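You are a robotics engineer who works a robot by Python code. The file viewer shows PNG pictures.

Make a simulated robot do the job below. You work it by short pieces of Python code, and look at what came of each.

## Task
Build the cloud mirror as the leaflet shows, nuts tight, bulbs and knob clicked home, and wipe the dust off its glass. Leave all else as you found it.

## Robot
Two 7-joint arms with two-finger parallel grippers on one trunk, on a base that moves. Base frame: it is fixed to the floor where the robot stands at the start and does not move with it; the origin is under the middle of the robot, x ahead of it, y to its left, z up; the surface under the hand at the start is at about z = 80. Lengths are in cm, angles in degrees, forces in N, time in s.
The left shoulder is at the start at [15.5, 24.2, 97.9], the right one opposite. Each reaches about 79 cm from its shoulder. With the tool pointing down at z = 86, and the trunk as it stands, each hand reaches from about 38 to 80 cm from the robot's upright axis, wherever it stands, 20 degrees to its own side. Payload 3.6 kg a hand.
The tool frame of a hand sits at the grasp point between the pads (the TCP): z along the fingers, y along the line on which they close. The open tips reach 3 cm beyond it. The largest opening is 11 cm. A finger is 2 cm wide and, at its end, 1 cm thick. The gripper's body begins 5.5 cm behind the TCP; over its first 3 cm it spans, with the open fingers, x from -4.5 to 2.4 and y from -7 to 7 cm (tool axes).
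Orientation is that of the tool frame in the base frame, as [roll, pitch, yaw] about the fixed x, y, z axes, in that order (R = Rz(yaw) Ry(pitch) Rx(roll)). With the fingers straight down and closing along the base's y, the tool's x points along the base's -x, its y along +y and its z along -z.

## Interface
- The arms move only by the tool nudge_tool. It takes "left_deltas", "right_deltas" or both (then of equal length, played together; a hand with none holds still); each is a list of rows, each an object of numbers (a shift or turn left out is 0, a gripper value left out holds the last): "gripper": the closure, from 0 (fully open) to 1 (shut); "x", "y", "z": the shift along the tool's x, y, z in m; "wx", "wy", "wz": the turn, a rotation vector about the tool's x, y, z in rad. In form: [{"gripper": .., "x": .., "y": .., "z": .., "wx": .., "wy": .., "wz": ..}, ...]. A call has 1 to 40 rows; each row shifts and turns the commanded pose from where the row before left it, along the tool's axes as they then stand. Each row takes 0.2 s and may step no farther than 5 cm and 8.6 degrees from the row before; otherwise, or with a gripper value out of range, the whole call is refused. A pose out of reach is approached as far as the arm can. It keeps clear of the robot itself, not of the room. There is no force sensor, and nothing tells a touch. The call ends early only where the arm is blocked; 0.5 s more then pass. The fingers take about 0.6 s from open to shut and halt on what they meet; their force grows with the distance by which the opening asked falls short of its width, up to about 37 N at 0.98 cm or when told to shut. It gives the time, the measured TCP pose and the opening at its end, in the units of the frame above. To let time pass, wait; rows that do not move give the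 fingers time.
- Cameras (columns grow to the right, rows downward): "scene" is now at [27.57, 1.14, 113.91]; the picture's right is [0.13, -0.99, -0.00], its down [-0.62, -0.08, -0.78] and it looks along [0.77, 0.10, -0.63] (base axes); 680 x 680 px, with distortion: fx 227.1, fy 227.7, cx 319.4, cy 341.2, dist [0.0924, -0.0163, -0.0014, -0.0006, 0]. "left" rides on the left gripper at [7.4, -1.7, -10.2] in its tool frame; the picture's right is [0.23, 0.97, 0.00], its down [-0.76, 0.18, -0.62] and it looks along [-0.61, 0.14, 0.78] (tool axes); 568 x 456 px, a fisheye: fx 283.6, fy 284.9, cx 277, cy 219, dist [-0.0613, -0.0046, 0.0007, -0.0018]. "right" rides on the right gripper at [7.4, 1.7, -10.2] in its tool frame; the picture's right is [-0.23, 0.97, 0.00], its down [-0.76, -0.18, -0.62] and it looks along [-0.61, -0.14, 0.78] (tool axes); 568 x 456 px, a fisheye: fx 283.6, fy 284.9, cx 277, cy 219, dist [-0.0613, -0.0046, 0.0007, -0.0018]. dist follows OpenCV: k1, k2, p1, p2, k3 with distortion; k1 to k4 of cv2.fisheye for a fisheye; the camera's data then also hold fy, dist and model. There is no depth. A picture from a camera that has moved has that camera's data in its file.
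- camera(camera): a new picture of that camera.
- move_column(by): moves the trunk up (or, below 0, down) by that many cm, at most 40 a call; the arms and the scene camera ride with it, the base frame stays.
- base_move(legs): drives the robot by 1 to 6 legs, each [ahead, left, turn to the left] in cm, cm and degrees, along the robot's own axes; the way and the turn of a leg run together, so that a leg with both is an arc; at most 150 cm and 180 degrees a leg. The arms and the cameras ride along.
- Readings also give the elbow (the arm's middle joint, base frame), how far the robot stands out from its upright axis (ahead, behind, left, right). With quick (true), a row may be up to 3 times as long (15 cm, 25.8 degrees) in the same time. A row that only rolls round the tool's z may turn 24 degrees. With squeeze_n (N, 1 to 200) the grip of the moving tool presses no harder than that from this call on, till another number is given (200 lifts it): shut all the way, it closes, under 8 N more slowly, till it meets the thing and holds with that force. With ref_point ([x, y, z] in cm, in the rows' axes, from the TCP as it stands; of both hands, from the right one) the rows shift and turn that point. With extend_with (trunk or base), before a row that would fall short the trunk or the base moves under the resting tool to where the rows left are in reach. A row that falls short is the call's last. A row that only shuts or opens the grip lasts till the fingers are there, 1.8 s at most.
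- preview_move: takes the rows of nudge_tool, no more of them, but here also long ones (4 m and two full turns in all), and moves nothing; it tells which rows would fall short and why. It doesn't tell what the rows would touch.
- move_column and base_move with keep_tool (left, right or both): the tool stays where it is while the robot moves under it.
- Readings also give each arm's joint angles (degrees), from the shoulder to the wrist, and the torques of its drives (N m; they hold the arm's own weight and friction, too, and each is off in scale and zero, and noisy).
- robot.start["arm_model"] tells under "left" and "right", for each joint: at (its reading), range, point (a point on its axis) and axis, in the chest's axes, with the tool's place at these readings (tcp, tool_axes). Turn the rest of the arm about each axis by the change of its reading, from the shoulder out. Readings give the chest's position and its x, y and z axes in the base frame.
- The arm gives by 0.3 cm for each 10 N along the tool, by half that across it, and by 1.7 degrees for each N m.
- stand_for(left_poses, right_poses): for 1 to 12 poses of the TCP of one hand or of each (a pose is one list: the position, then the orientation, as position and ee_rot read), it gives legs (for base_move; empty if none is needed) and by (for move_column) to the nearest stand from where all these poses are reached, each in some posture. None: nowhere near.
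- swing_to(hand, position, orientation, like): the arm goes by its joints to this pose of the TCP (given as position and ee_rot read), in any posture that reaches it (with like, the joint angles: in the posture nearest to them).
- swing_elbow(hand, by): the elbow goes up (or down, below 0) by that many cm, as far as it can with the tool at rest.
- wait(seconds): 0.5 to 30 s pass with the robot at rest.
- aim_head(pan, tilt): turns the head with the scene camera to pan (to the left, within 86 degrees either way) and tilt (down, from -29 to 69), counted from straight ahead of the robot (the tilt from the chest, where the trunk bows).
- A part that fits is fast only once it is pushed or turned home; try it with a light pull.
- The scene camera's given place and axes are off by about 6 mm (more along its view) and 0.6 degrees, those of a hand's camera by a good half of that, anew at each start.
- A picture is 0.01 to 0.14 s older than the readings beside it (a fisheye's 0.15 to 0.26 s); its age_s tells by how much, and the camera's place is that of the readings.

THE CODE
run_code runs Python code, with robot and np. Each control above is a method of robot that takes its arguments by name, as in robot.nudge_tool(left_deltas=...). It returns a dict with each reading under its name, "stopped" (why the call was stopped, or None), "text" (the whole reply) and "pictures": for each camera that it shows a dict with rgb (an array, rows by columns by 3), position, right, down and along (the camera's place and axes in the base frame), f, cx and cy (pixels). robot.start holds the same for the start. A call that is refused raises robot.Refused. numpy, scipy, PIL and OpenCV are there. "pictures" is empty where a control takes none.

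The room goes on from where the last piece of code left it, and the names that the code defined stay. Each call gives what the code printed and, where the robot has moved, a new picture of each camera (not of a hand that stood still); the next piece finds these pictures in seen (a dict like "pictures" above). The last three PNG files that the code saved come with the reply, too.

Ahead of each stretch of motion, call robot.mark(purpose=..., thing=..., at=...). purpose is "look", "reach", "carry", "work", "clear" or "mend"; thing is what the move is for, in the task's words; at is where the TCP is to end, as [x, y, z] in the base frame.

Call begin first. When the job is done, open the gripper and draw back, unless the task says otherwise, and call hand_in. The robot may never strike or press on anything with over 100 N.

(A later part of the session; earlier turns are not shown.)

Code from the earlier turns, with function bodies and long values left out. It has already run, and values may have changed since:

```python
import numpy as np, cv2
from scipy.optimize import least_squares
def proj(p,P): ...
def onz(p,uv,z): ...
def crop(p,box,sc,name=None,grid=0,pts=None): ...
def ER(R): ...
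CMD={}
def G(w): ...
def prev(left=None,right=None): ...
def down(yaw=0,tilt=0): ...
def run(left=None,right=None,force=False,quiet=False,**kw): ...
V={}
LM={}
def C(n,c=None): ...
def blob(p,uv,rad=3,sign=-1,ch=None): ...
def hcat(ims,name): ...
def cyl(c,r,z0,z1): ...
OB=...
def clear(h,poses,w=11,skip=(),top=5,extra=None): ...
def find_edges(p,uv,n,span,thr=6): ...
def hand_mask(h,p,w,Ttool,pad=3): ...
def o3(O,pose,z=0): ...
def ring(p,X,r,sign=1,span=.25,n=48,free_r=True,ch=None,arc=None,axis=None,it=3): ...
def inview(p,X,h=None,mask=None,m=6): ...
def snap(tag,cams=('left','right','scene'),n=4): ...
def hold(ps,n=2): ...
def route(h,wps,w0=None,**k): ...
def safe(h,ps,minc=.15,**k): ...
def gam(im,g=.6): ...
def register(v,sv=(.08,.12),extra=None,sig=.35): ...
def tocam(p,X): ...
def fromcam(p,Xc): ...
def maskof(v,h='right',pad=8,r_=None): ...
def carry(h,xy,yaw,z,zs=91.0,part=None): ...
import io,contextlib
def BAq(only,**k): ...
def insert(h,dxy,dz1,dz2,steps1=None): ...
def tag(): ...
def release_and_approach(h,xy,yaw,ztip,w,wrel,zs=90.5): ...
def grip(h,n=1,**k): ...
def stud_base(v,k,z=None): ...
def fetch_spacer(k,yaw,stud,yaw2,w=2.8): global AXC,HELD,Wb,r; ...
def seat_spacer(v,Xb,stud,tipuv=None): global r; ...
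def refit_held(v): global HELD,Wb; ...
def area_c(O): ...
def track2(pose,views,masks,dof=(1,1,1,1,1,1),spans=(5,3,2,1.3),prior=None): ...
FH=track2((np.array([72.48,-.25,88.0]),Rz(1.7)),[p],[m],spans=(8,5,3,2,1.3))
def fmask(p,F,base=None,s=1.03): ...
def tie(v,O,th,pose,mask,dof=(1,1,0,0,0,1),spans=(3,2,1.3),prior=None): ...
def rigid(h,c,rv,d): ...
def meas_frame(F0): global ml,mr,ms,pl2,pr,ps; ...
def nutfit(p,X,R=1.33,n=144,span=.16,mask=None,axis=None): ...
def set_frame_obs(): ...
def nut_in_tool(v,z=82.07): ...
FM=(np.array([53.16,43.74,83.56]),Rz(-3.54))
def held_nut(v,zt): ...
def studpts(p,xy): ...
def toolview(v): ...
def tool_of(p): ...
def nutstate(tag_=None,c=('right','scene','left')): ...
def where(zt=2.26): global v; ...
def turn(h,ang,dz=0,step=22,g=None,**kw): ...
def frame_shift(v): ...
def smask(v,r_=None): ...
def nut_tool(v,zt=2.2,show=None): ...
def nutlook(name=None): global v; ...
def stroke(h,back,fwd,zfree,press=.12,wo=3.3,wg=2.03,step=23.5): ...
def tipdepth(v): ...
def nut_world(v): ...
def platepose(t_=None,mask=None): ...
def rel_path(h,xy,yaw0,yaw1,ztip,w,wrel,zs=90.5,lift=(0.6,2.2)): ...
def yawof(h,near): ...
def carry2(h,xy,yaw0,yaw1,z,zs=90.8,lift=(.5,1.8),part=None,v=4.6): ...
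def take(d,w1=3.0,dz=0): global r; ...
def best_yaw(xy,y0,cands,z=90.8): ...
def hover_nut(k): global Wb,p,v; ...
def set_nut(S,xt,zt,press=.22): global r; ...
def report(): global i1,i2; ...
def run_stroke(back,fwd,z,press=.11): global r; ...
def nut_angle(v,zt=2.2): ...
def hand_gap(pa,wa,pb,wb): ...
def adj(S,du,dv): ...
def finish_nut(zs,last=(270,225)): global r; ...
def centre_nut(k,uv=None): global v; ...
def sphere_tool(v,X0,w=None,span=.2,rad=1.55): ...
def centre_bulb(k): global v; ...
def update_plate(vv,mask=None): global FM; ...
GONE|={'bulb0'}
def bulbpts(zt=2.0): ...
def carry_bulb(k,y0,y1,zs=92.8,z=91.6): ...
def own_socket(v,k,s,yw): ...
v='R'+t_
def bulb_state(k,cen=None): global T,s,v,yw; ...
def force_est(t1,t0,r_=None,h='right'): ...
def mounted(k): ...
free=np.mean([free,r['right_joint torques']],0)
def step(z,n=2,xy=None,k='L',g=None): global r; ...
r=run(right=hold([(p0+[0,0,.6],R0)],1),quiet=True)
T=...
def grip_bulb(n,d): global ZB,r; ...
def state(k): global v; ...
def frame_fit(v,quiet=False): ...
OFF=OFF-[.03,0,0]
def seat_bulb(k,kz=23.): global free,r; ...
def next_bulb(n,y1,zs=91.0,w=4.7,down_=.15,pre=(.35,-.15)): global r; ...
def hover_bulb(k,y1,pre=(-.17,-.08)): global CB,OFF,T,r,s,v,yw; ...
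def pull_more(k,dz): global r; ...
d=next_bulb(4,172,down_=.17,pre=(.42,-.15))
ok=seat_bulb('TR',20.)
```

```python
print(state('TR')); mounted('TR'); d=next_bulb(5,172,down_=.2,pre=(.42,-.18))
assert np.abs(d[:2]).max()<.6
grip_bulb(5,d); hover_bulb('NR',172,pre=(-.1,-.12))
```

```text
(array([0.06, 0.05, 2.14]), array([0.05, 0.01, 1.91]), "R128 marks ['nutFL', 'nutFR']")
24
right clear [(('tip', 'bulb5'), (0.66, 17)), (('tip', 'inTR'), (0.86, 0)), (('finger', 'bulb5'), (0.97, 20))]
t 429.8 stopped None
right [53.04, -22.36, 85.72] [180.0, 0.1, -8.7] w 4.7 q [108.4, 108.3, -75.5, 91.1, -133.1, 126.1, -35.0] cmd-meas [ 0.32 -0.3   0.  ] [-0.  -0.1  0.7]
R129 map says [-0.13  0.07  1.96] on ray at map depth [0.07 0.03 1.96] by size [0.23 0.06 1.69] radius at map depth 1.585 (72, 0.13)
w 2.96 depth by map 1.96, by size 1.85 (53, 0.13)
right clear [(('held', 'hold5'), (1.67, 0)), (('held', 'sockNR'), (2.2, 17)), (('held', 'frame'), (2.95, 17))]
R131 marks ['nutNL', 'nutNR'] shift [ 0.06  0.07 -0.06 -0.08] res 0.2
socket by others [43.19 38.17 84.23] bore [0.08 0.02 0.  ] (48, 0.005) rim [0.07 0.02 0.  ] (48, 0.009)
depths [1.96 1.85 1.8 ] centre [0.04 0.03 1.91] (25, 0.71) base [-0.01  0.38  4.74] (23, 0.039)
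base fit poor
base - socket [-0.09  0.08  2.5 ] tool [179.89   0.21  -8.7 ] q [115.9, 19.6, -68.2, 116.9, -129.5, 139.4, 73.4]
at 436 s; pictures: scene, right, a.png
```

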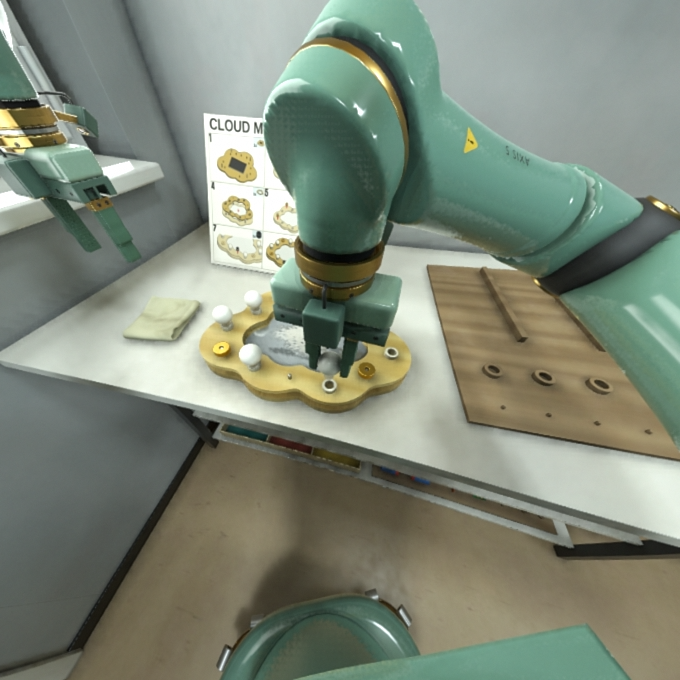

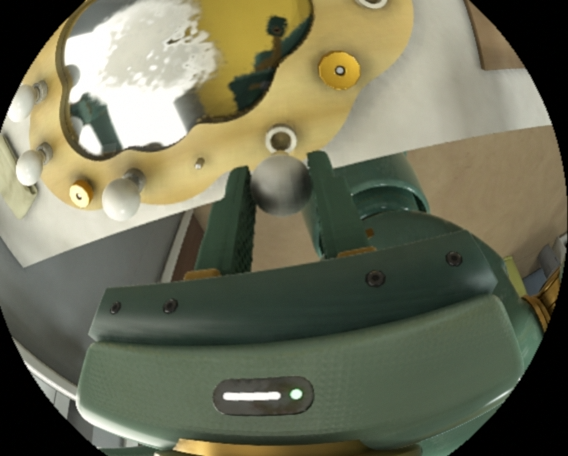

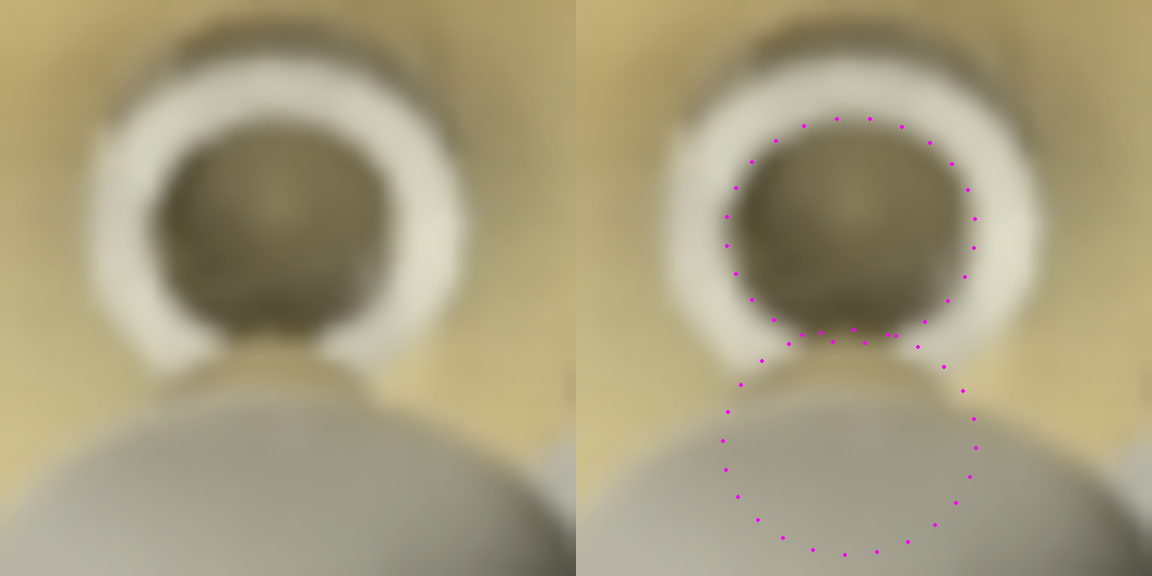

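```python
for vv in('R130','R131'):
    o,dd,aa,qq=sphere_tool(vv,[-.05,0,1.91],span=.1); print(vv,o+dd*(1.91-o[2])/dd[2],(o+dd*1.58/np.sin(aa))[2],qq)
q=toolview('R131'); t=np.radians(np.arange(0,360,10)); U=np.c_[np.cos(t),np.sin(t),0*t]
def sil(q,c,R=1.58):
    dv=np.array(c)-q['position']; D=np.linalg.norm(dv); dv/=D; e1=np.cross(dv,[0,1,0]); e1/=np.linalg.norm(e1); e2=np.cross(dv,e1); a=np.arcsin(R/D)
    return proj(q,q['position']+20*(np.cos(a)*dv+np.sin(a)*(U[:,:1]*e1+U[:,1:2]*e2)))
for sg,chn in((1,lambda im:im[...,2]),):
    print(ring(q,[-.03,0,4.74],.62,sign=1,span=.12,arc=(-60,-15),n=12,free_r=False,ch=chn),ring(q,[-.03,0,4.74],.62,sign=1,span=.12,arc=(40,80),n=12,free_r=False,ch=chn))
hcat([gam(crop(V[vv],(245,125,320,222),8,pts=np.vstack([sil(q,[-.07,0,1.91]),proj(q,np.array([-.03,0,4.74])+.62*U)])),.7) for vv in('R130','R131')],'a.png')
```

```text
R130 [-0.04  0.01  1.91] 1.8447007989939674 (54, 0.13)
R131 [0.06 0.03 1.91] 1.5957391834032322 (12, 0.16)
(array([-0.02, -0.05,  4.74]), np.float64(0.62), (10, 0.018)) (array([-0.02, -0.01,  4.74]), np.float64(0.62), (12, 0.008))
at 436 s; pictures: a.png
```

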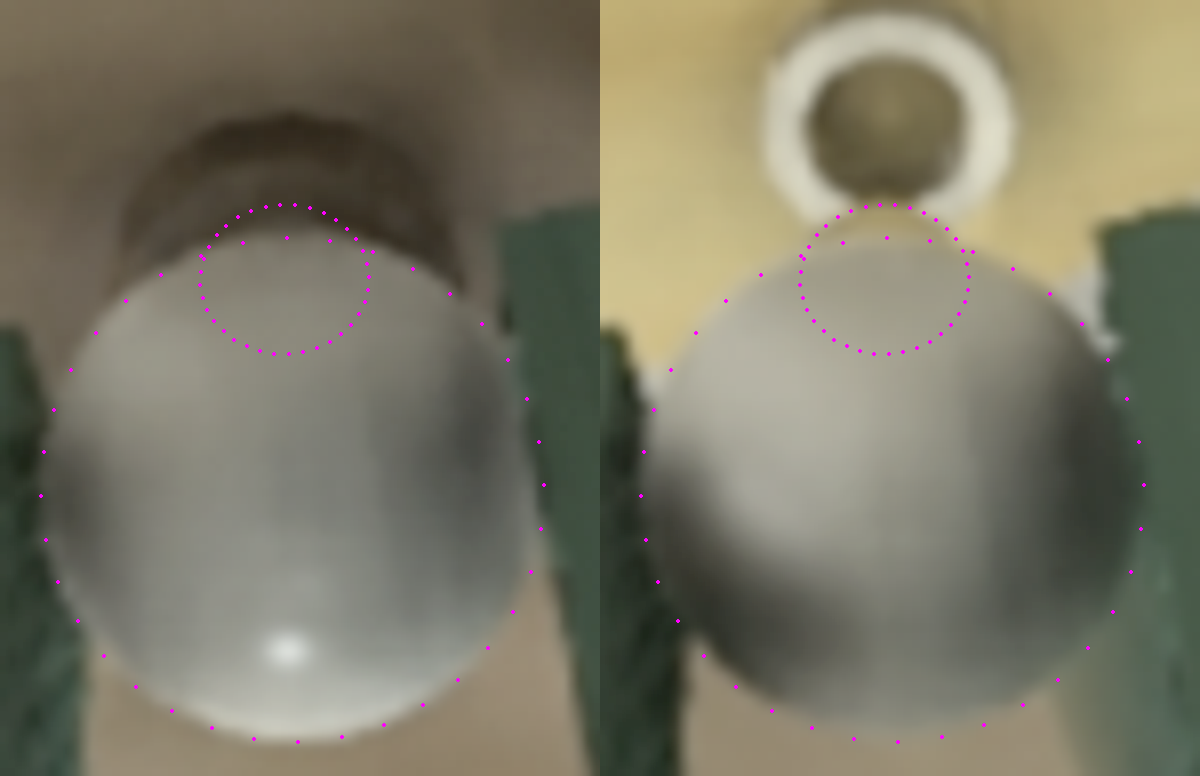

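```python
CB=np.array([-.04,.01,1.91]); OFF=OFF+T[1]@[-.065,-.04,0]; print(OFF)
def state(k):
    global v
    b=io.StringIO()
    with contextlib.redirect_stdout(b):
        t_=tag(); snap(t_,('right','scene')); vv='R'+t_; T_=tool_of(C(V[vv])); s_,_=frame_fit(vv)
        try:
            o,dd,aa,qq=sphere_tool(vv,CB); c=o+dd*(CB[0]-o[0])/dd[0]
            if qq[1]>.25 or qq[0]<35: c=CB
        except Exception: c=CB
    v=vv; return T_[0]+T_[1]@c-s_-LM['so'+k],c,b.getvalue().split('shift')[0].strip()
ok=seat_bulb('NR',23.); print(ok)
```

```text
[-0.15  0.13  2.5 ]
entered [0.11 0.02 2.54] [-0.04  0.    1.95] F against hover [-0.1 -2.1 -0.7] R132 marks ['nutNL', 'nutNR']
pressed [ 0.1  -0.01  2.2 ] [-0.04  0.01  1.91] F [ -1.9   1.7 -13.9]
pulled [ 0.09 -0.    2.18] [-0.04  0.01  1.91] F [-0.4  0.6  4.9] stiffness 26.3
True
at 439 s; pictures: scene, right
```

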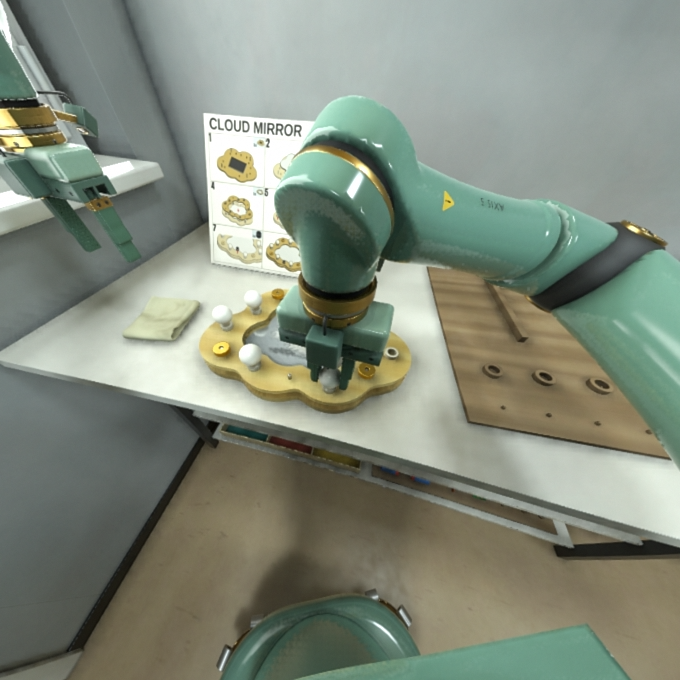

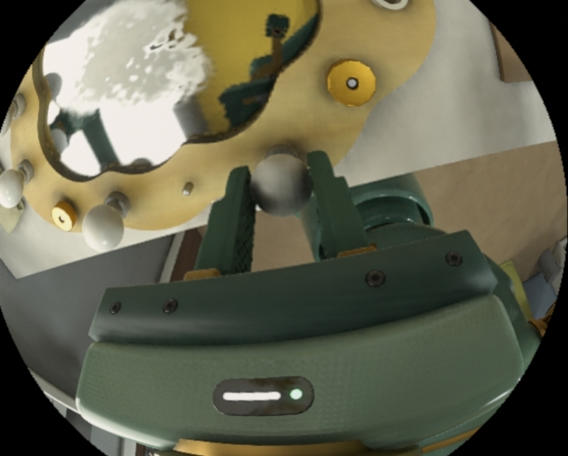

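```python
print(state('NR')); mounted('NR'); d=next_bulb(6,170,down_=.18,pre=(.42,-.15))
assert np.abs(d[:2]).max()<.6
grip_bulb(6,d); hover_bulb('RT',170,pre=(-.05,-.1))
```

```text
(array([ 0.09, -0.  ,  2.18]), array([-0.04,  0.01,  1.91]), "R135 marks ['nutNL', 'nutNR']")
25
right clear [(('tip', 'inNR'), (0.67, 0)), (('tip', 'bulb6'), (0.71, 21)), (('finger', 'bulb6'), (1.01, 21))]
t 444.3 stopped None
right [52.81, -29.29, 85.86] [179.9, 0.2, -10.6] w 4.58 q [94.5, 107.2, -66.5, 74.2, -128.3, 120.8, -44.6] cmd-meas [ 0.55 -0.32 -0.14] [ 0.1 -0.2  0.6]
R136 map says [0.   0.17 2.13] on ray at map depth [0.24 0.12 2.13] by size [0.3  0.13 2.02] radius at map depth 1.564 (67, 0.16)
w 3.0 depth by map 2.13, by size 2.00 (53, 0.13)
right clear [(('held', 'hold6'), (1.67, 0)), (('held', 'sockRT'), (2.2, 17)), (('held', 'frame'), (2.95, 17))]
R138 marks ['nutFL', 'nutFR'] shift [ 0.04  0.02 -0.06  0.04] res 0.2
socket by others [56.44 31.95 84.23] bore [ 0.1  -0.01  0.  ] (48, 0.008) rim [0.1 0.  0. ] (48, 0.007)
depths [2.13 2.   1.96] centre [-0.06  0.01  2.05] (44, 0.18) base [ 0.09 -0.31  4.88] (23, 0.067)
base fit poor
base - socket [-0.2   0.02  2.39] tool [179.8    0.23 -10.49] q [117.9, 34.5, -72.9, 103.0, -134.2, 139.6, 45.4]
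at 450 s; pictures: scene, right, a.png
```

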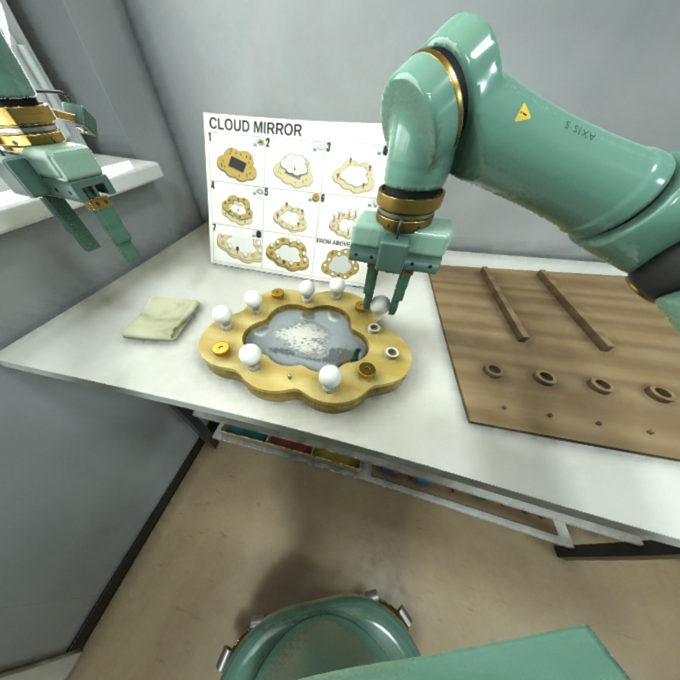

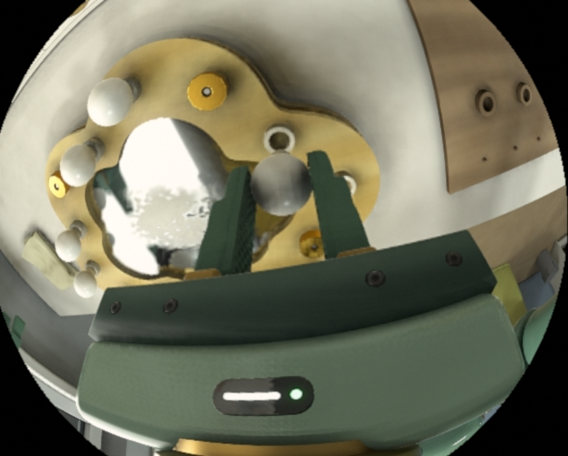

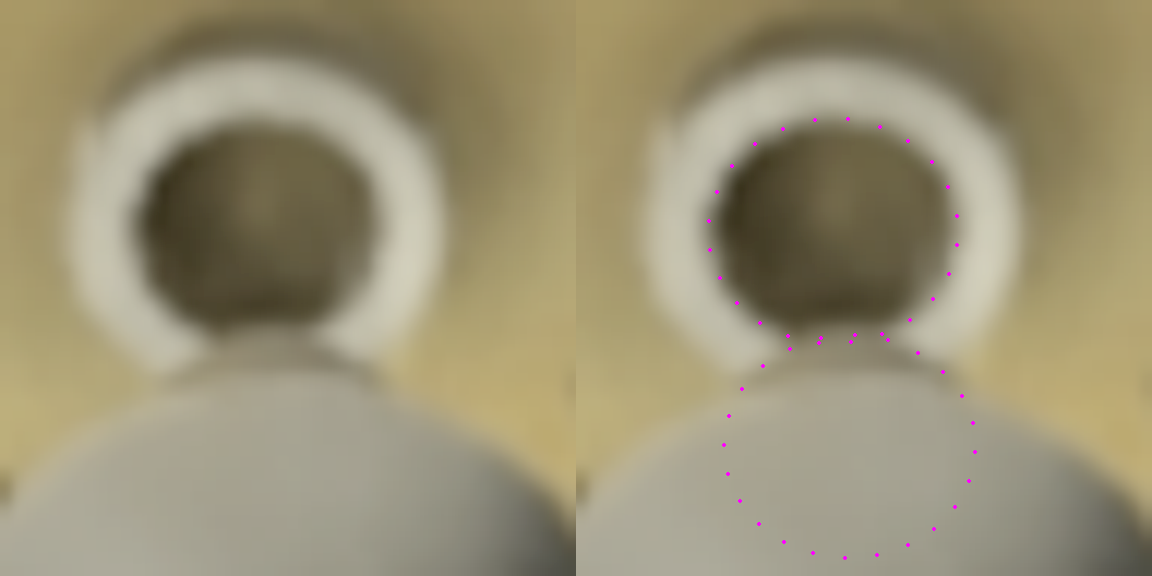

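```python
OFF=OFF+T[1]@[.04,0,0]; ok=seat_bulb('RT',23.5); print(ok)
```

```text
entered [ 0.09 -0.03  2.52] [-0.06  0.02  2.05] F against hover [ 0.4 -0.   0.3] R139 marks ['nutFR']
pressed [ 0.1  -0.06  2.27] [-0.06  0.02  2.04] F [ -2.3  -2.3 -13.4]
pulled [ 0.12 -0.08  2.27] [-0.06  0.02  2.04] F [-0.7 -3.7  2.3] stiffness 23.2
pulled [ 0.12 -0.05  2.26] [-0.06 -0.    2.06] F [-0.7 -3.6  2.7]
True
at 454 s; pictures: scene, right
```

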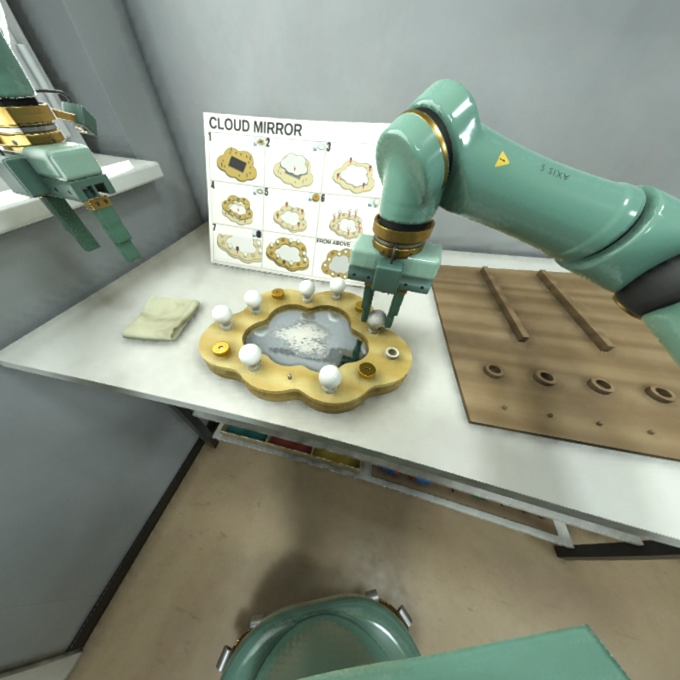

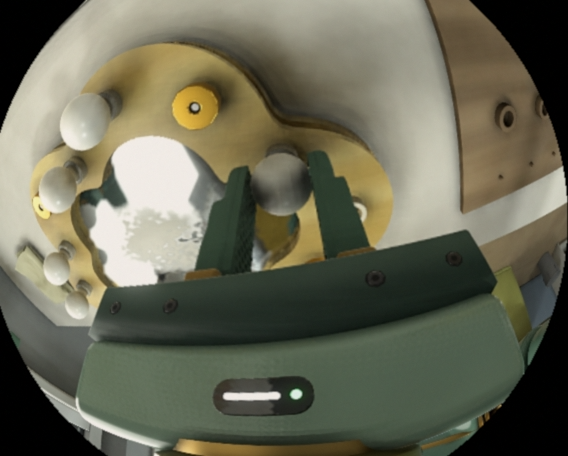

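```python
pull_more('RT',.08)
```

```text
pulled [ 0.12 -0.05  2.27] [-0.06  0.    2.06] F [-0.7 -4.1  6.3]
at 454 s; pictures: scene
```

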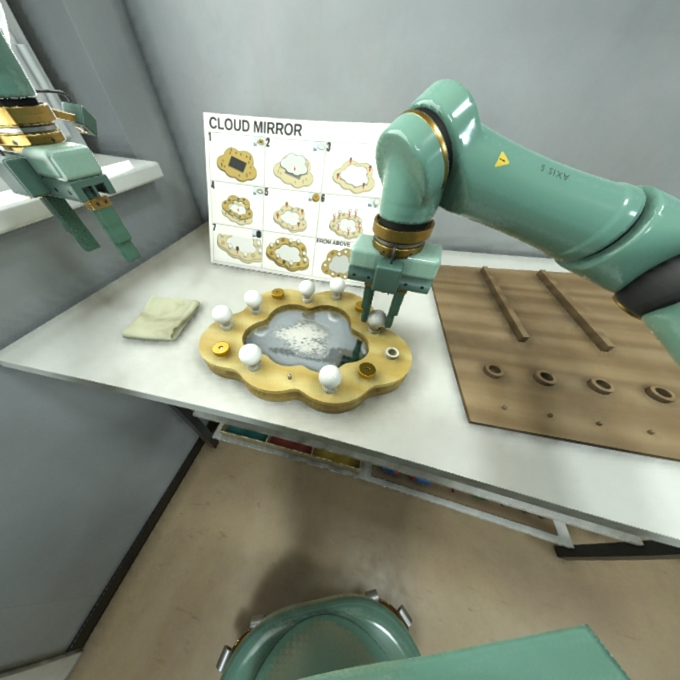

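```python
print(state('RT')); mounted('RT'); d=next_bulb(7,168,down_=.22,pre=(.55,-.2))
assert np.abs(d[:2]).max()<.6
grip_bulb(7,d); hover_bulb('R',168,pre=(.05,-.1))
```

```text
(array([ 0.12, -0.06,  2.27]), array([-0.06,  0.  ,  2.06]), "R144 marks ['nutFR']")
25
right clear [(('tip', 'bulb7'), (0.7, 18)), (('tip', 'inRT'), (0.87, 0)), (('finger', 'bulb7'), (1.0, 21))]
t 459.7 stopped None
right [52.8, -36.36, 85.85] [179.8, 0.1, -12.6] w 4.69 q [74.0, 100.3, -49.9, 48.1, -127.1, 118.4, -59.3] cmd-meas [ 0.7  -0.27 -0.13] [ 0.2 -0.1  0.6]
R145 map says [-0.01  0.01  2.12] on ray at map depth [ 0.05 -0.02  2.12] by size [0.25 0.02 1.79] radius at map depth 1.593 (69, 0.19)
w 2.96 depth by map 2.12, by size 1.98 (52, 0.14)
right clear [(('held', 'hold7'), (1.67, 0)), (('held', 'sockR'), (2.2, 18)), (('tip', 'inRT'), (2.77, 20))]
R147 marks ['nutFR'] shift [-0.12  0.26 -0.07  0.02] res 0.1
socket by others [50.97 29.27 84.22] bore [ 0.02 -0.04  0.  ] (48, 0.005) rim [ 0.01 -0.04  0.  ] (48, 0.007)
depths [2.12 1.98 2.03] centre [ 0.12 -0.01  2.05] (42, 0.15) base [0.15 0.   4.88] (30, 0.006)
base - socket [ 0.18 -0.    2.47] tool [179.85  -0.04 -12.51] q [114.7, 39.7, -67.9, 117.2, -132.8, 142.5, 54.8]
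at 466 s; pictures: scene, right, a.png
```

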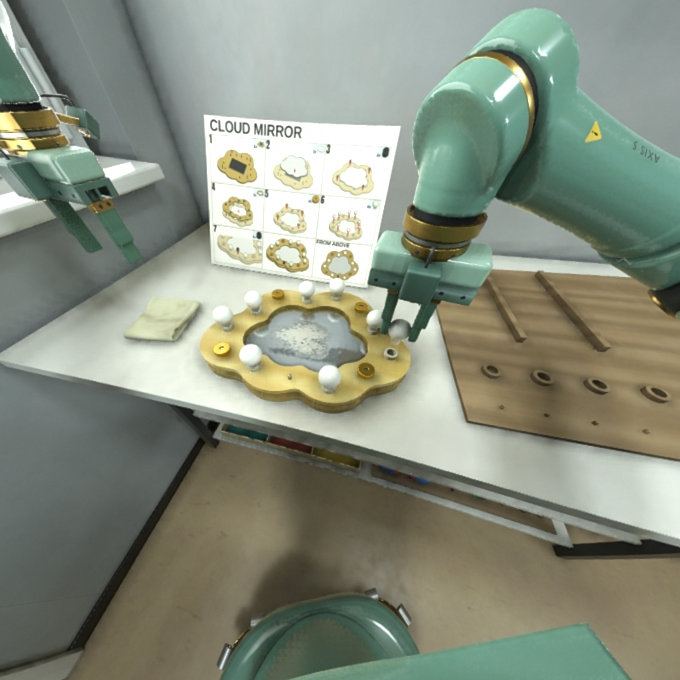

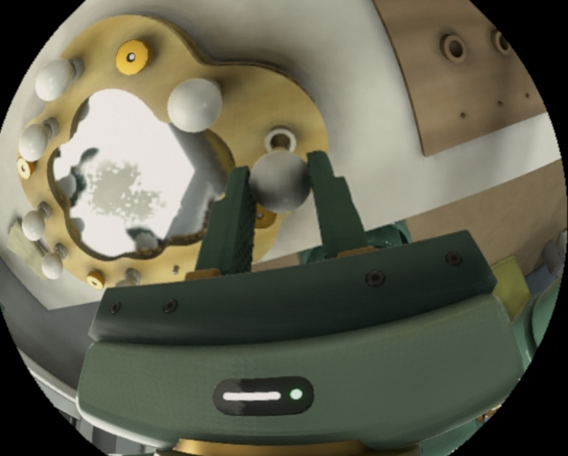

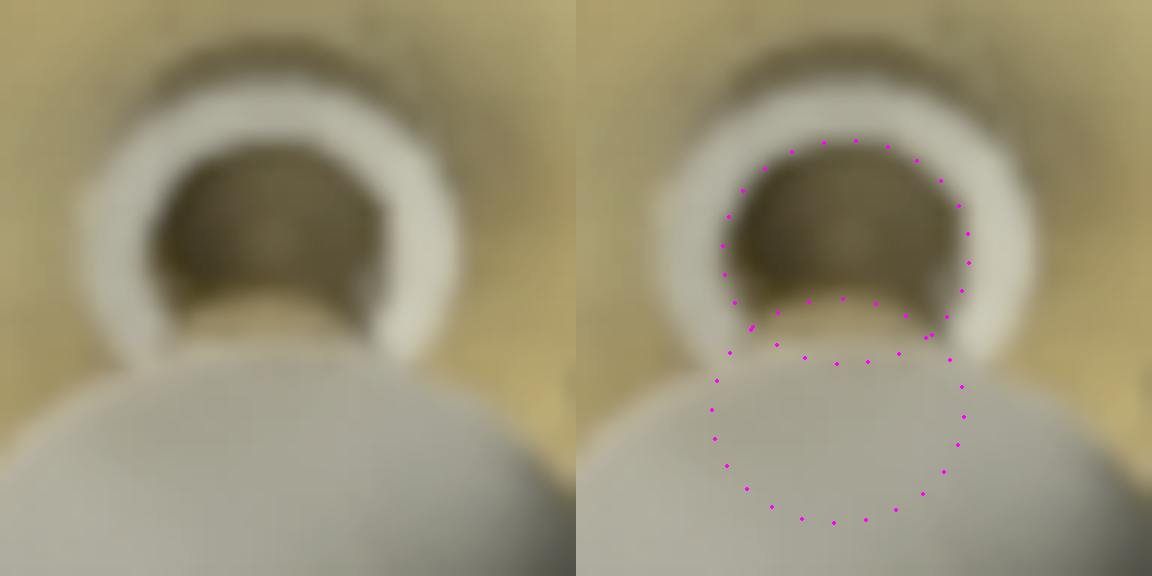

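```python
ok=seat_bulb('R',22.); print(ok)
```

```text
entered [0.09 0.06 2.57] [ 0.12 -0.01  2.06] F against hover [-2.  -0.  -1.4] R148 marks ['nutFR']
pressed [ 0.04 -0.11  2.38] [ 0.12 -0.02  2.05] F [ -1.    1.9 -13.9]
pulled [ 0.07 -0.04  2.3 ] [ 0.12 -0.02  2.05] F [0.5 1.8 6.4] stiffness 27.3
True
at 469 s; pictures: scene, right
```

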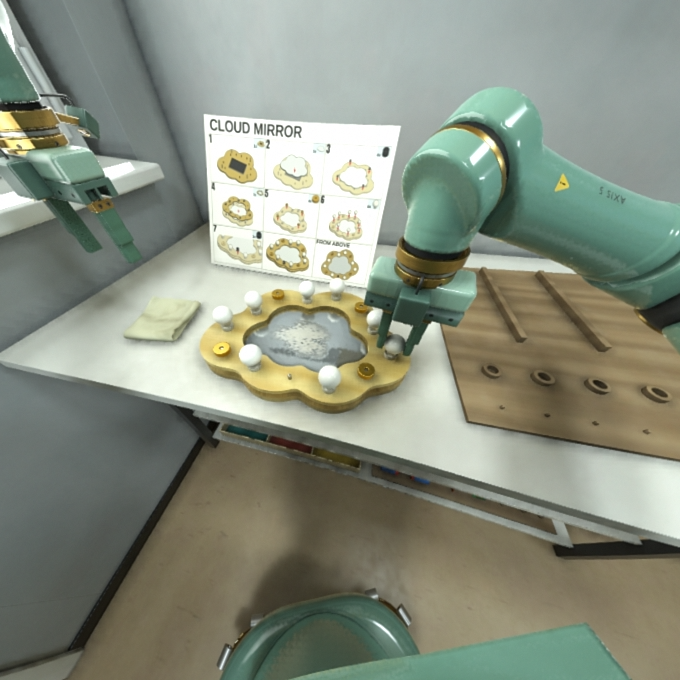

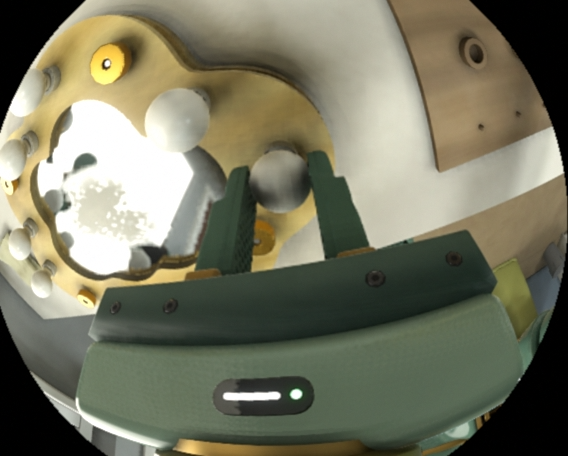

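```python
print(state('R')); mounted('R')
ims=[]; t=np.radians(np.arange(0,360,15)); U=np.c_[np.cos(t),np.sin(t),0*t]
for vv in('R68','R145','R21','R23','R136'):
    p=C(vv)
    if not inview(p,LM['knob'],m=25): continue
    if vv in('R145','R136','R68'):
        b=io.StringIO()
    X=LM['knob']; Xf,rr,q=ring(p,X,1.0,sign=1,span=.3); print(vv,Xf-X,rr,q)
    u=proj(p,X-[0,0,.6])[0].round().astype(int); s_=int(p['f']/np.linalg.norm(X-p['position'])*2)
    ims.append(gam(crop(p,(u[0]-s_,u[1]-s_,u[0]+s_,u[1]+s_),340/(2*s_),pts=np.vstack([proj(p,X+1.05*U),proj(p,X-[0,0,1.2]+1.05*U)])),.5))
hcat(ims[:4],'a.png'); print(LM['knob'])
# the shaft, in the picture of the lifted frame and in the latest near pictures
ims=[]
for vv,F_ in(('R27',FH),('R108',FM),('R131',FM),('R60',FM)):
    p=C(vv); X=o3(np.array([[-9.7,.05]]),F_)[0]
    if vv!='R27': X=X+frame_fit(vv,True)[0]
    u=proj(p,X+[0,0,.4])[0].round().astype(int); s_=int(p['f']/np.linalg.norm(X-p['position'])*1.1)
    ims.append(gam(crop(p,(u[0]-s_,u[1]-s_,u[0]+s_,u[1]+s_),340/(2*s_),pts=np.vstack([proj(p,X+.3*U[::2]),proj(p,X+[0,0,.9])])),.7))
hcat(ims,'b.png')
sv=CMD['right']
for y in(150,165,180):
    a=rel_path('right',LM['knob'][:2]+[.6,-.2],yawof('right',170),y,81.25,3.6,4.2,zs=90.5,lift=(.8,2.4)); print(y,prev(right=a)[:200])
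```

```text
(array([ 0.07, -0.05,  2.29]), array([ 0.12, -0.01,  2.05]), "R151 marks ['nutFR']")
R68 [0.09 0.08 0.  ] 1.1950344135748125 (46, 0.052)
R145 [-0.02  0.02  0.  ] 1.1713088864426404 (47, 0.059)
R21 [-0.13  0.11  0.  ] 1.1768253236527277 (41, 0.027)
R23 [-0.12 -0.    0.  ] 1.149992443491615 (48, 0.036)
R136 [0.11 0.16 0.  ] 1.167178444992153 (48, 0.051)
[ 57.62 -35.48  82.1 ]
no marks
150 every row is in reach
165 every row is in reach
180 every row is in reach
at 469 s; pictures: scene, a.png, b.png
```

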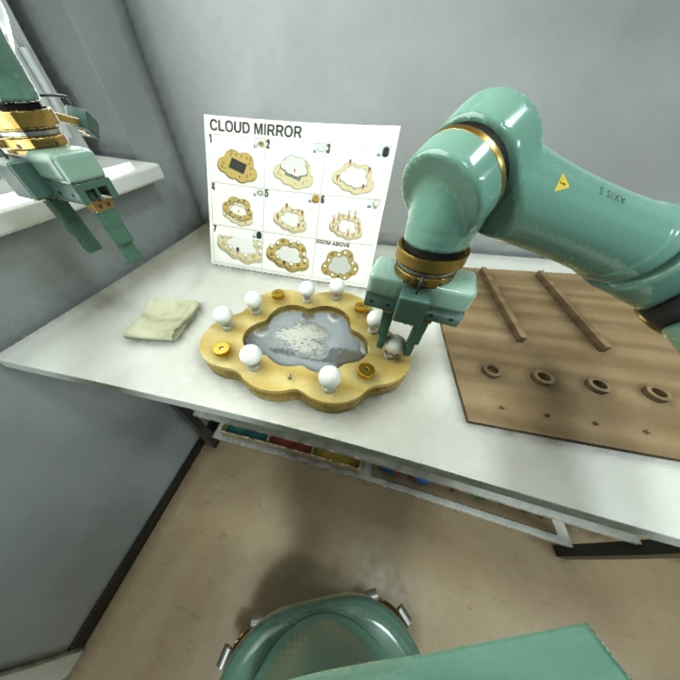

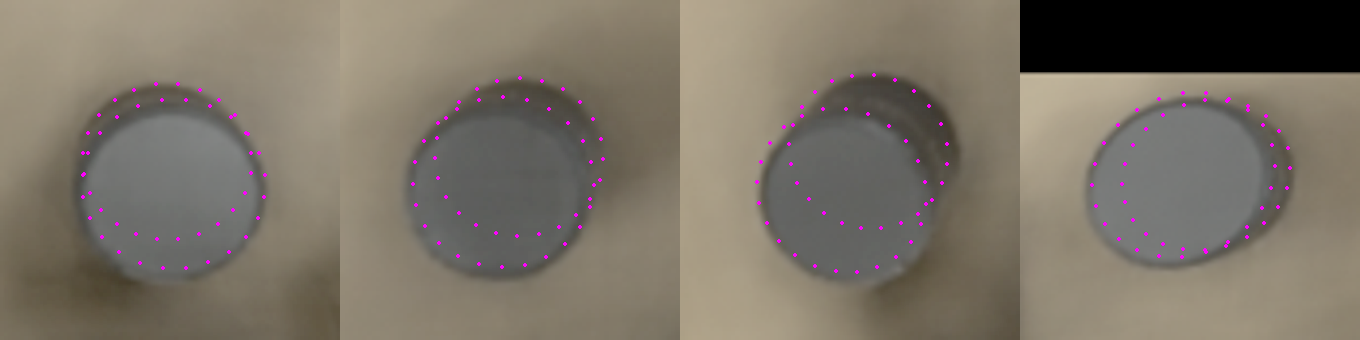

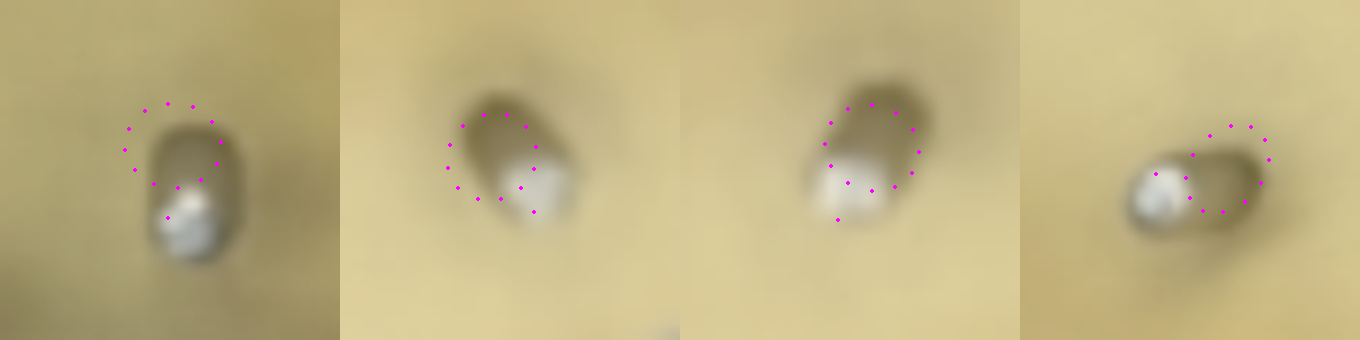

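```python
obs=[]
for (vv,F_),cp in zip((('R27',FH),('R108',FM),('R131',FM),('R60',FM)),((188,232),(195,190),(170,190),(140,198))):
    p=C(vv); X=o3(np.array([[-9.7,.05]]),F_)[0]; sh=np.zeros(3)
    if vv!='R27':
        g=set(GONE); GONE.clear(); sh=frame_fit(vv,True)[0]; GONE.update(g)
    with contextlib.redirect_stdout(io.StringIO()): sh0=np.zeros(3) if vv=='R27' else frame_fit(vv,True)[0]
    X=X+sh0; u=proj(p,X+[0,0,.4])[0].round().astype(int); s_=int(p['f']/np.linalg.norm(X-p['position'])*1.1)
    uv=np.array(cp)/(340/(2*s_))+u-s_-.5; obs.append((p,uv,F_,sh))
s=least_squares(lambda x:np.concatenate([proj(p,F_[0]+F_[1]@x+sh)[0]-uv for p,uv,F_,sh in obs]),[-9.6,0,.8]); print(s.x,s.fun)
SHAFT=s.x; LM['shaft']=FM[0]+FM[1]@SHAFT; print(LM['shaft']); OB['shaft']=cyl(LM['shaft'],.3,83,84.5)
sv=CMD['right']; CMD['right']=[sv[0]-[0,0,.2],sv[1]]
a=rel_path('right',LM['knob'][:2]+[.6,-.2],yawof('right',170),168,81.15,3.8,4.2,zs=90.5,lift=(.8,2.4)); CMD['right']=sv
print(clear('right',a[3:],skip=('knob',))[:3])
robot.mark(purpose='reach',thing='knob',at=np.r_[LM['knob'][:2],84.2].tolist())
r=run(right=a); t_=tag(); snap(t_,('right','scene'),n=8); v='R'+t_
gam(crop(V[v],(240,135,320,215),8),.5).save('a.png')
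```

```text
[-9.58 -0.06  0.88] [ 0.55 -0.4   0.56 -0.28 -0.38  0.49  0.02 -0.75]
[43.76 44.21 84.44]
[(('tip', 'tray'), (0.5, 20)), (('tip', 'inR'), (0.79, 0)), (('tip', 'table'), (0.85, 20))]
t 475.0 stopped None
right [57.49, -35.63, 84.4] [180.0, 0.3, -12.5] w 3.83 q [0.7, 96.4, 20.6, 34.8, -124.4, 115.9, -60.8] cmd-meas [ 0.73 -0.05 -0.25] [-0.1 -0.3  0.5]
at 475 s; pictures: scene, right, a.png
```

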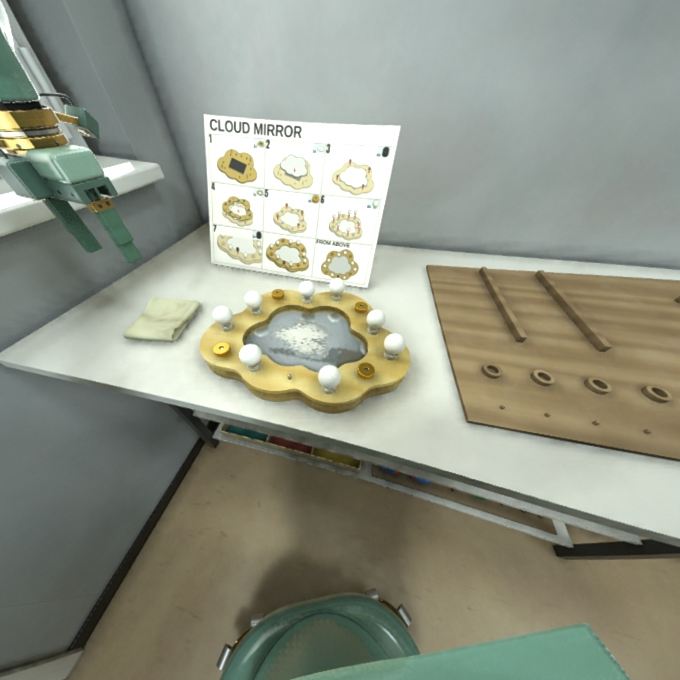

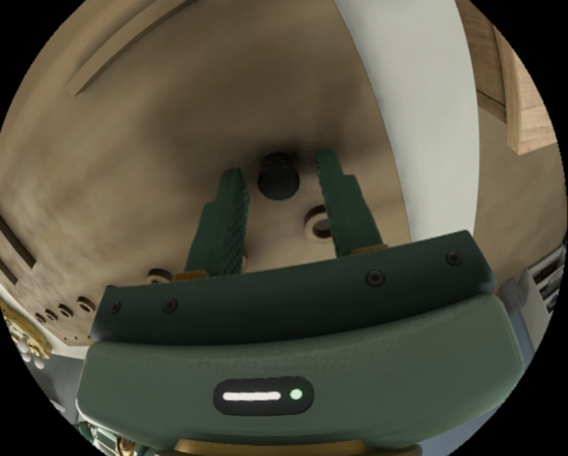

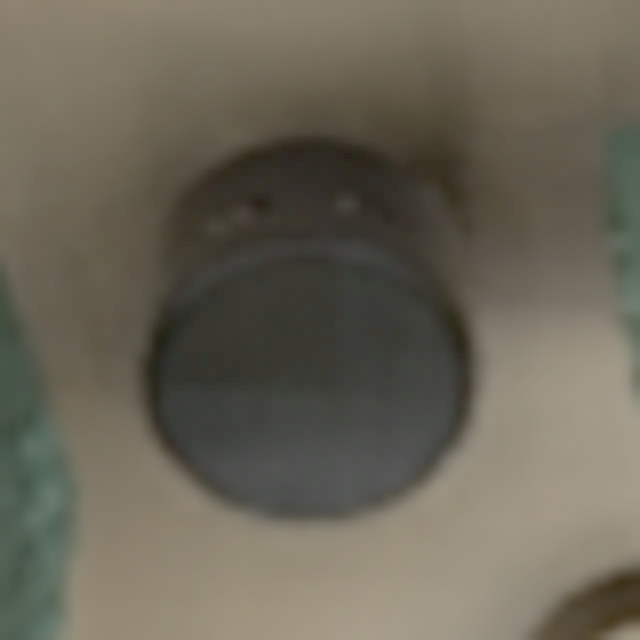

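```python
print(r['right_elbow'],r['right_joint torques'])
def knob_fit(v,X0,H=1.4,R=1.08,free=(1,1,0,1,1),mask=None):
    """silhouette of an upright cylinder in the tool frame; X0 = bottom centre"""
    q=toolview(v); x=np.r_[X0,R,H]; fr=np.array(free,bool)
    def model(x):
        c=x[:3]; az=np.arctan2(q['position'][1]-c[1],q['position'][0]-c[0])
        t1=az+np.radians(np.linspace(-80,80,40)); t2=az+np.radians(np.linspace(100,260,40))
        P1=c+x[3]*np.c_[np.cos(t1),np.sin(t1),0*t1]; P2=c-[0,0,x[4]]+x[3]*np.c_[np.cos(t2),np.sin(t2),0*t2]; return proj(q,P1),proj(q,P2)
    for span in(4,2.5,1.5):
        E=[];N=[];OK=[]
        for uv in model(x):
            tg=np.gradient(uv,axis=0); n=np.c_[tg[:,1],-tg[:,0]]; n/=np.linalg.norm(n,axis=1)[:,None]; d,ok=find_edges(q,uv,n,span,thr=1.5)
            if mask is not None: ok&=mask[uv[:,1].round().astype(int),uv[:,0].round().astype(int)]==0
            E.append(uv+d[:,None]*n); N.append(n); OK.append(ok)
        E,N,OK=np.vstack(E),np.vstack(N),np.concatenate(OK)
        def f(z):
            xx=x.copy(); xx[fr]=z; return ((np.vstack(model(xx))-E)*N).sum(1)[OK]
        s=least_squares(f,x[fr],loss='cauchy',f_scale=.4); x[fr]=s.x
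    return x,np.vstack(model(x)),(int(OK.sum()),round(float(np.median(np.abs(s.fun))),2))
T=tool_of(C(V[v])); zb=T[0][2]-80.9; print(T[0])
x,pts,qq=knob_fit(v,[.1,-.1,zb]); print(x,qq); gam(crop(V[v],(240,135,320,215),8,pts=pts),.5).save('a.png')
```

```text
[35.52, -16.97, 100.92] [4.79, 18.51, 4.71, 0.05, 0.06, -0.05, -0.03]
[ 57.64 -35.71  84.37]
[ 0.06 -0.11  3.47  1.08  1.43] (75, 0.1)
at 475 s; pictures: a.png
```

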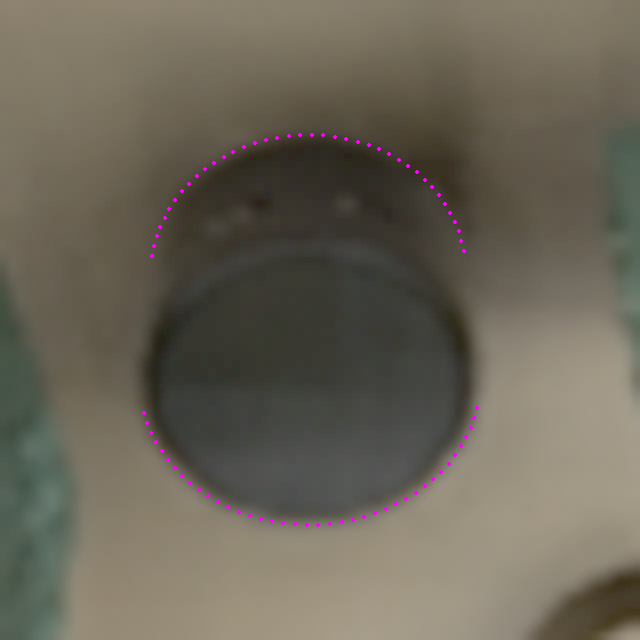

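```python
p0,R0=CMD['right']; p1=p0+R0@[.05,-.1,0]; WK=1.4
r=run(right=[(p1,R0,G(3.0)),(p1,R0,G(2.5)),(p1,R0,G(WK)),(p1,R0,G(WK)),(p1,R0,G(WK))]); OB.pop('knob',None); GONE.add('knob')
t_=tag(); snap(t_,('right',),n=8); vg='R'+t_; zb2=tool_of(C(V[vg]))[0][2]-80.9; print(zb2,knob_fit(vg,[0,0,3.47],free=(1,1,0,0,1),mask=hand_mask('right',toolview(vg),2.1,(np.zeros(3),np.eye(3)),1))[::2])
xy=LM['shaft'][:2]+[-.08,-.13]
a=carry2('right',xy,168,174,91.3,zs=93.2,lift=(.4,1.3,3.0)); a+=[(np.r_[xy,91.0],down(174))]*3; print(len(a))
kp=np.vstack([U*1.1+[0,0,z] for z in(2,3.5)]); safe('right',a[2:],w=2.2,extra=kp,minc=.5)
robot.mark(purpose='carry',thing='knob',at=np.r_[xy,87.2].tolist())
assert 1.9<r['right_grip_width']<2.3
r=run(right=a); t_=tag(); snap(t_,('right','scene'),n=10); v='R'+t_
gam(crop(V[v],(240,120,320,210),8),.6).save('a.png')
```

```text
t 476.5 stopped None
right [57.56, -35.46, 84.31] [180.0, 0.4, -12.5] w 2.05 q [0.3, 96.6, 20.6, 35.0, -124.0, 115.8, -60.6] cmd-meas [ 0.73 -0.14 -0.16] [-0.1 -0.4  0.5]
3.3643760901029367 (array([0.01, 0.01, 3.47, 1.08, 1.48]), (54, 0.14))
27
right clear [(('held', 'inNR'), (1.92, 19)), (('tip', 'inNR'), (2.08, 19)), (('tip', 'inNL'), (2.79, 22))]
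t 482.3 stopped None
right [43.77, 44.42, 91.04] [179.6, 0.0, -6.6] w 2.05 q [118.1, 10.0, -72.9, 104.4, -130.1, 135.1, 70.8] cmd-meas [-0.09 -0.34 -0.04] [ 0.4 -0.   0.6]
at 482 s; pictures: scene, right, a.png
```

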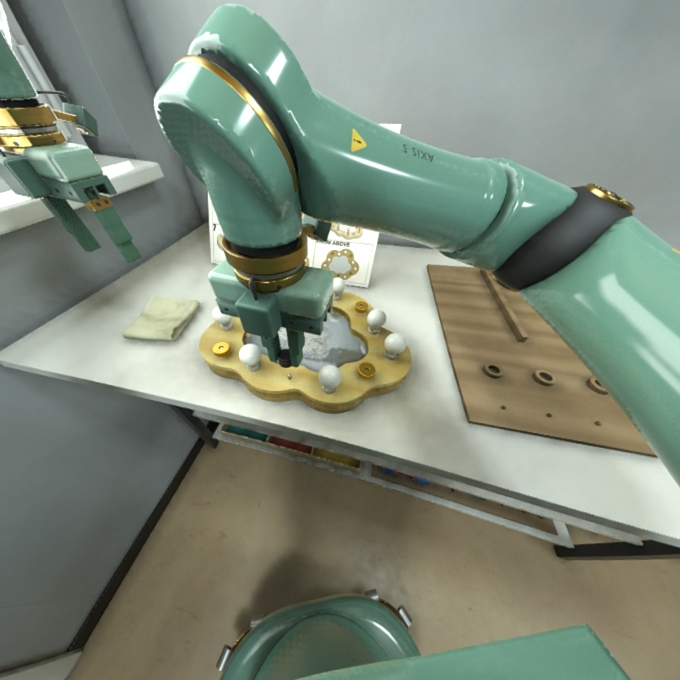

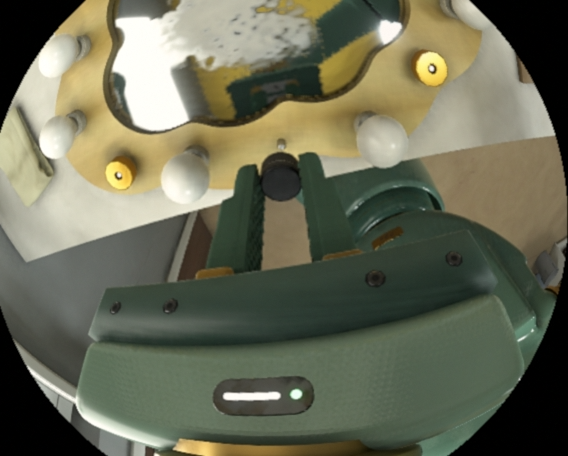

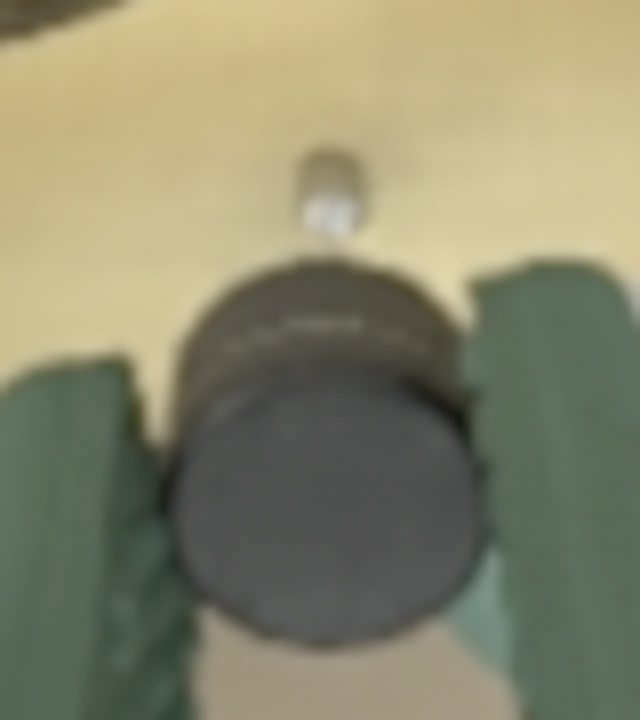

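```python
p=C(V[v]); T=tool_of(p); s,yw=frame_fit(v); q=toolview(v)
x,pts,qq=knob_fit(v,[0,0,3.42],H=1.45,free=(1,1,0,0,1),mask=hand_mask('right',q,2.1,(np.zeros(3),np.eye(3)),1)); print(x,qq)
S0=LM['shaft']+s; d=p['position']-S0; az=np.degrees(np.arctan2(d[1],d[0]))
Xb,rb,qb=ring(p,S0-[0,0,.88],.28,sign=1,span=.15,arc=(az-85,az+85),n=30,ch=lambda im:im[...,0]); print('base',Xb,rb,qb,'predicted',S0)
Xb2,_,qb=ring(p,S0-[0,0,.88],.29,sign=1,span=.15,arc=(az-85,az+85),n=30,free_r=False,ch=lambda im:im[...,0]); print('base',Xb2,qb)
ut=blob(p,proj(p,S0)[0],4,sign=1,ch=2); print('tip',onz(p,[ut],S0[2])[0])
KB=T[0]+T[1]@x[:3]; print('knob bottom',KB,ER(T[1]))
hcat([gam(crop(p,(262,132,300,165),16,pts=z),.7) for z in(None,np.vstack([pts,proj(p,Xb2+.29*U),proj(p,np.r_[Xb2[:2],S0[2]]+.17*U[::2])]))],'a.png')
```

```text
R154 marks ['nutNL', 'nutNR'] shift [-0.05  0.11 -0.02 -0.08] res 0.4
[0.04 0.01 3.42 1.08 1.48] (55, 0.07)
base [43.71 44.34 83.54] 0.29073596555523606 (30, 0.008) predicted [43.71 44.32 84.42]
base [43.71 44.34 83.54] (30, 0.008)
tip [43.72 44.33 84.42]
knob bottom [43.82 44.43 87.54] [179.54  -0.01  -6.69]
at 482 s; pictures: a.png
```

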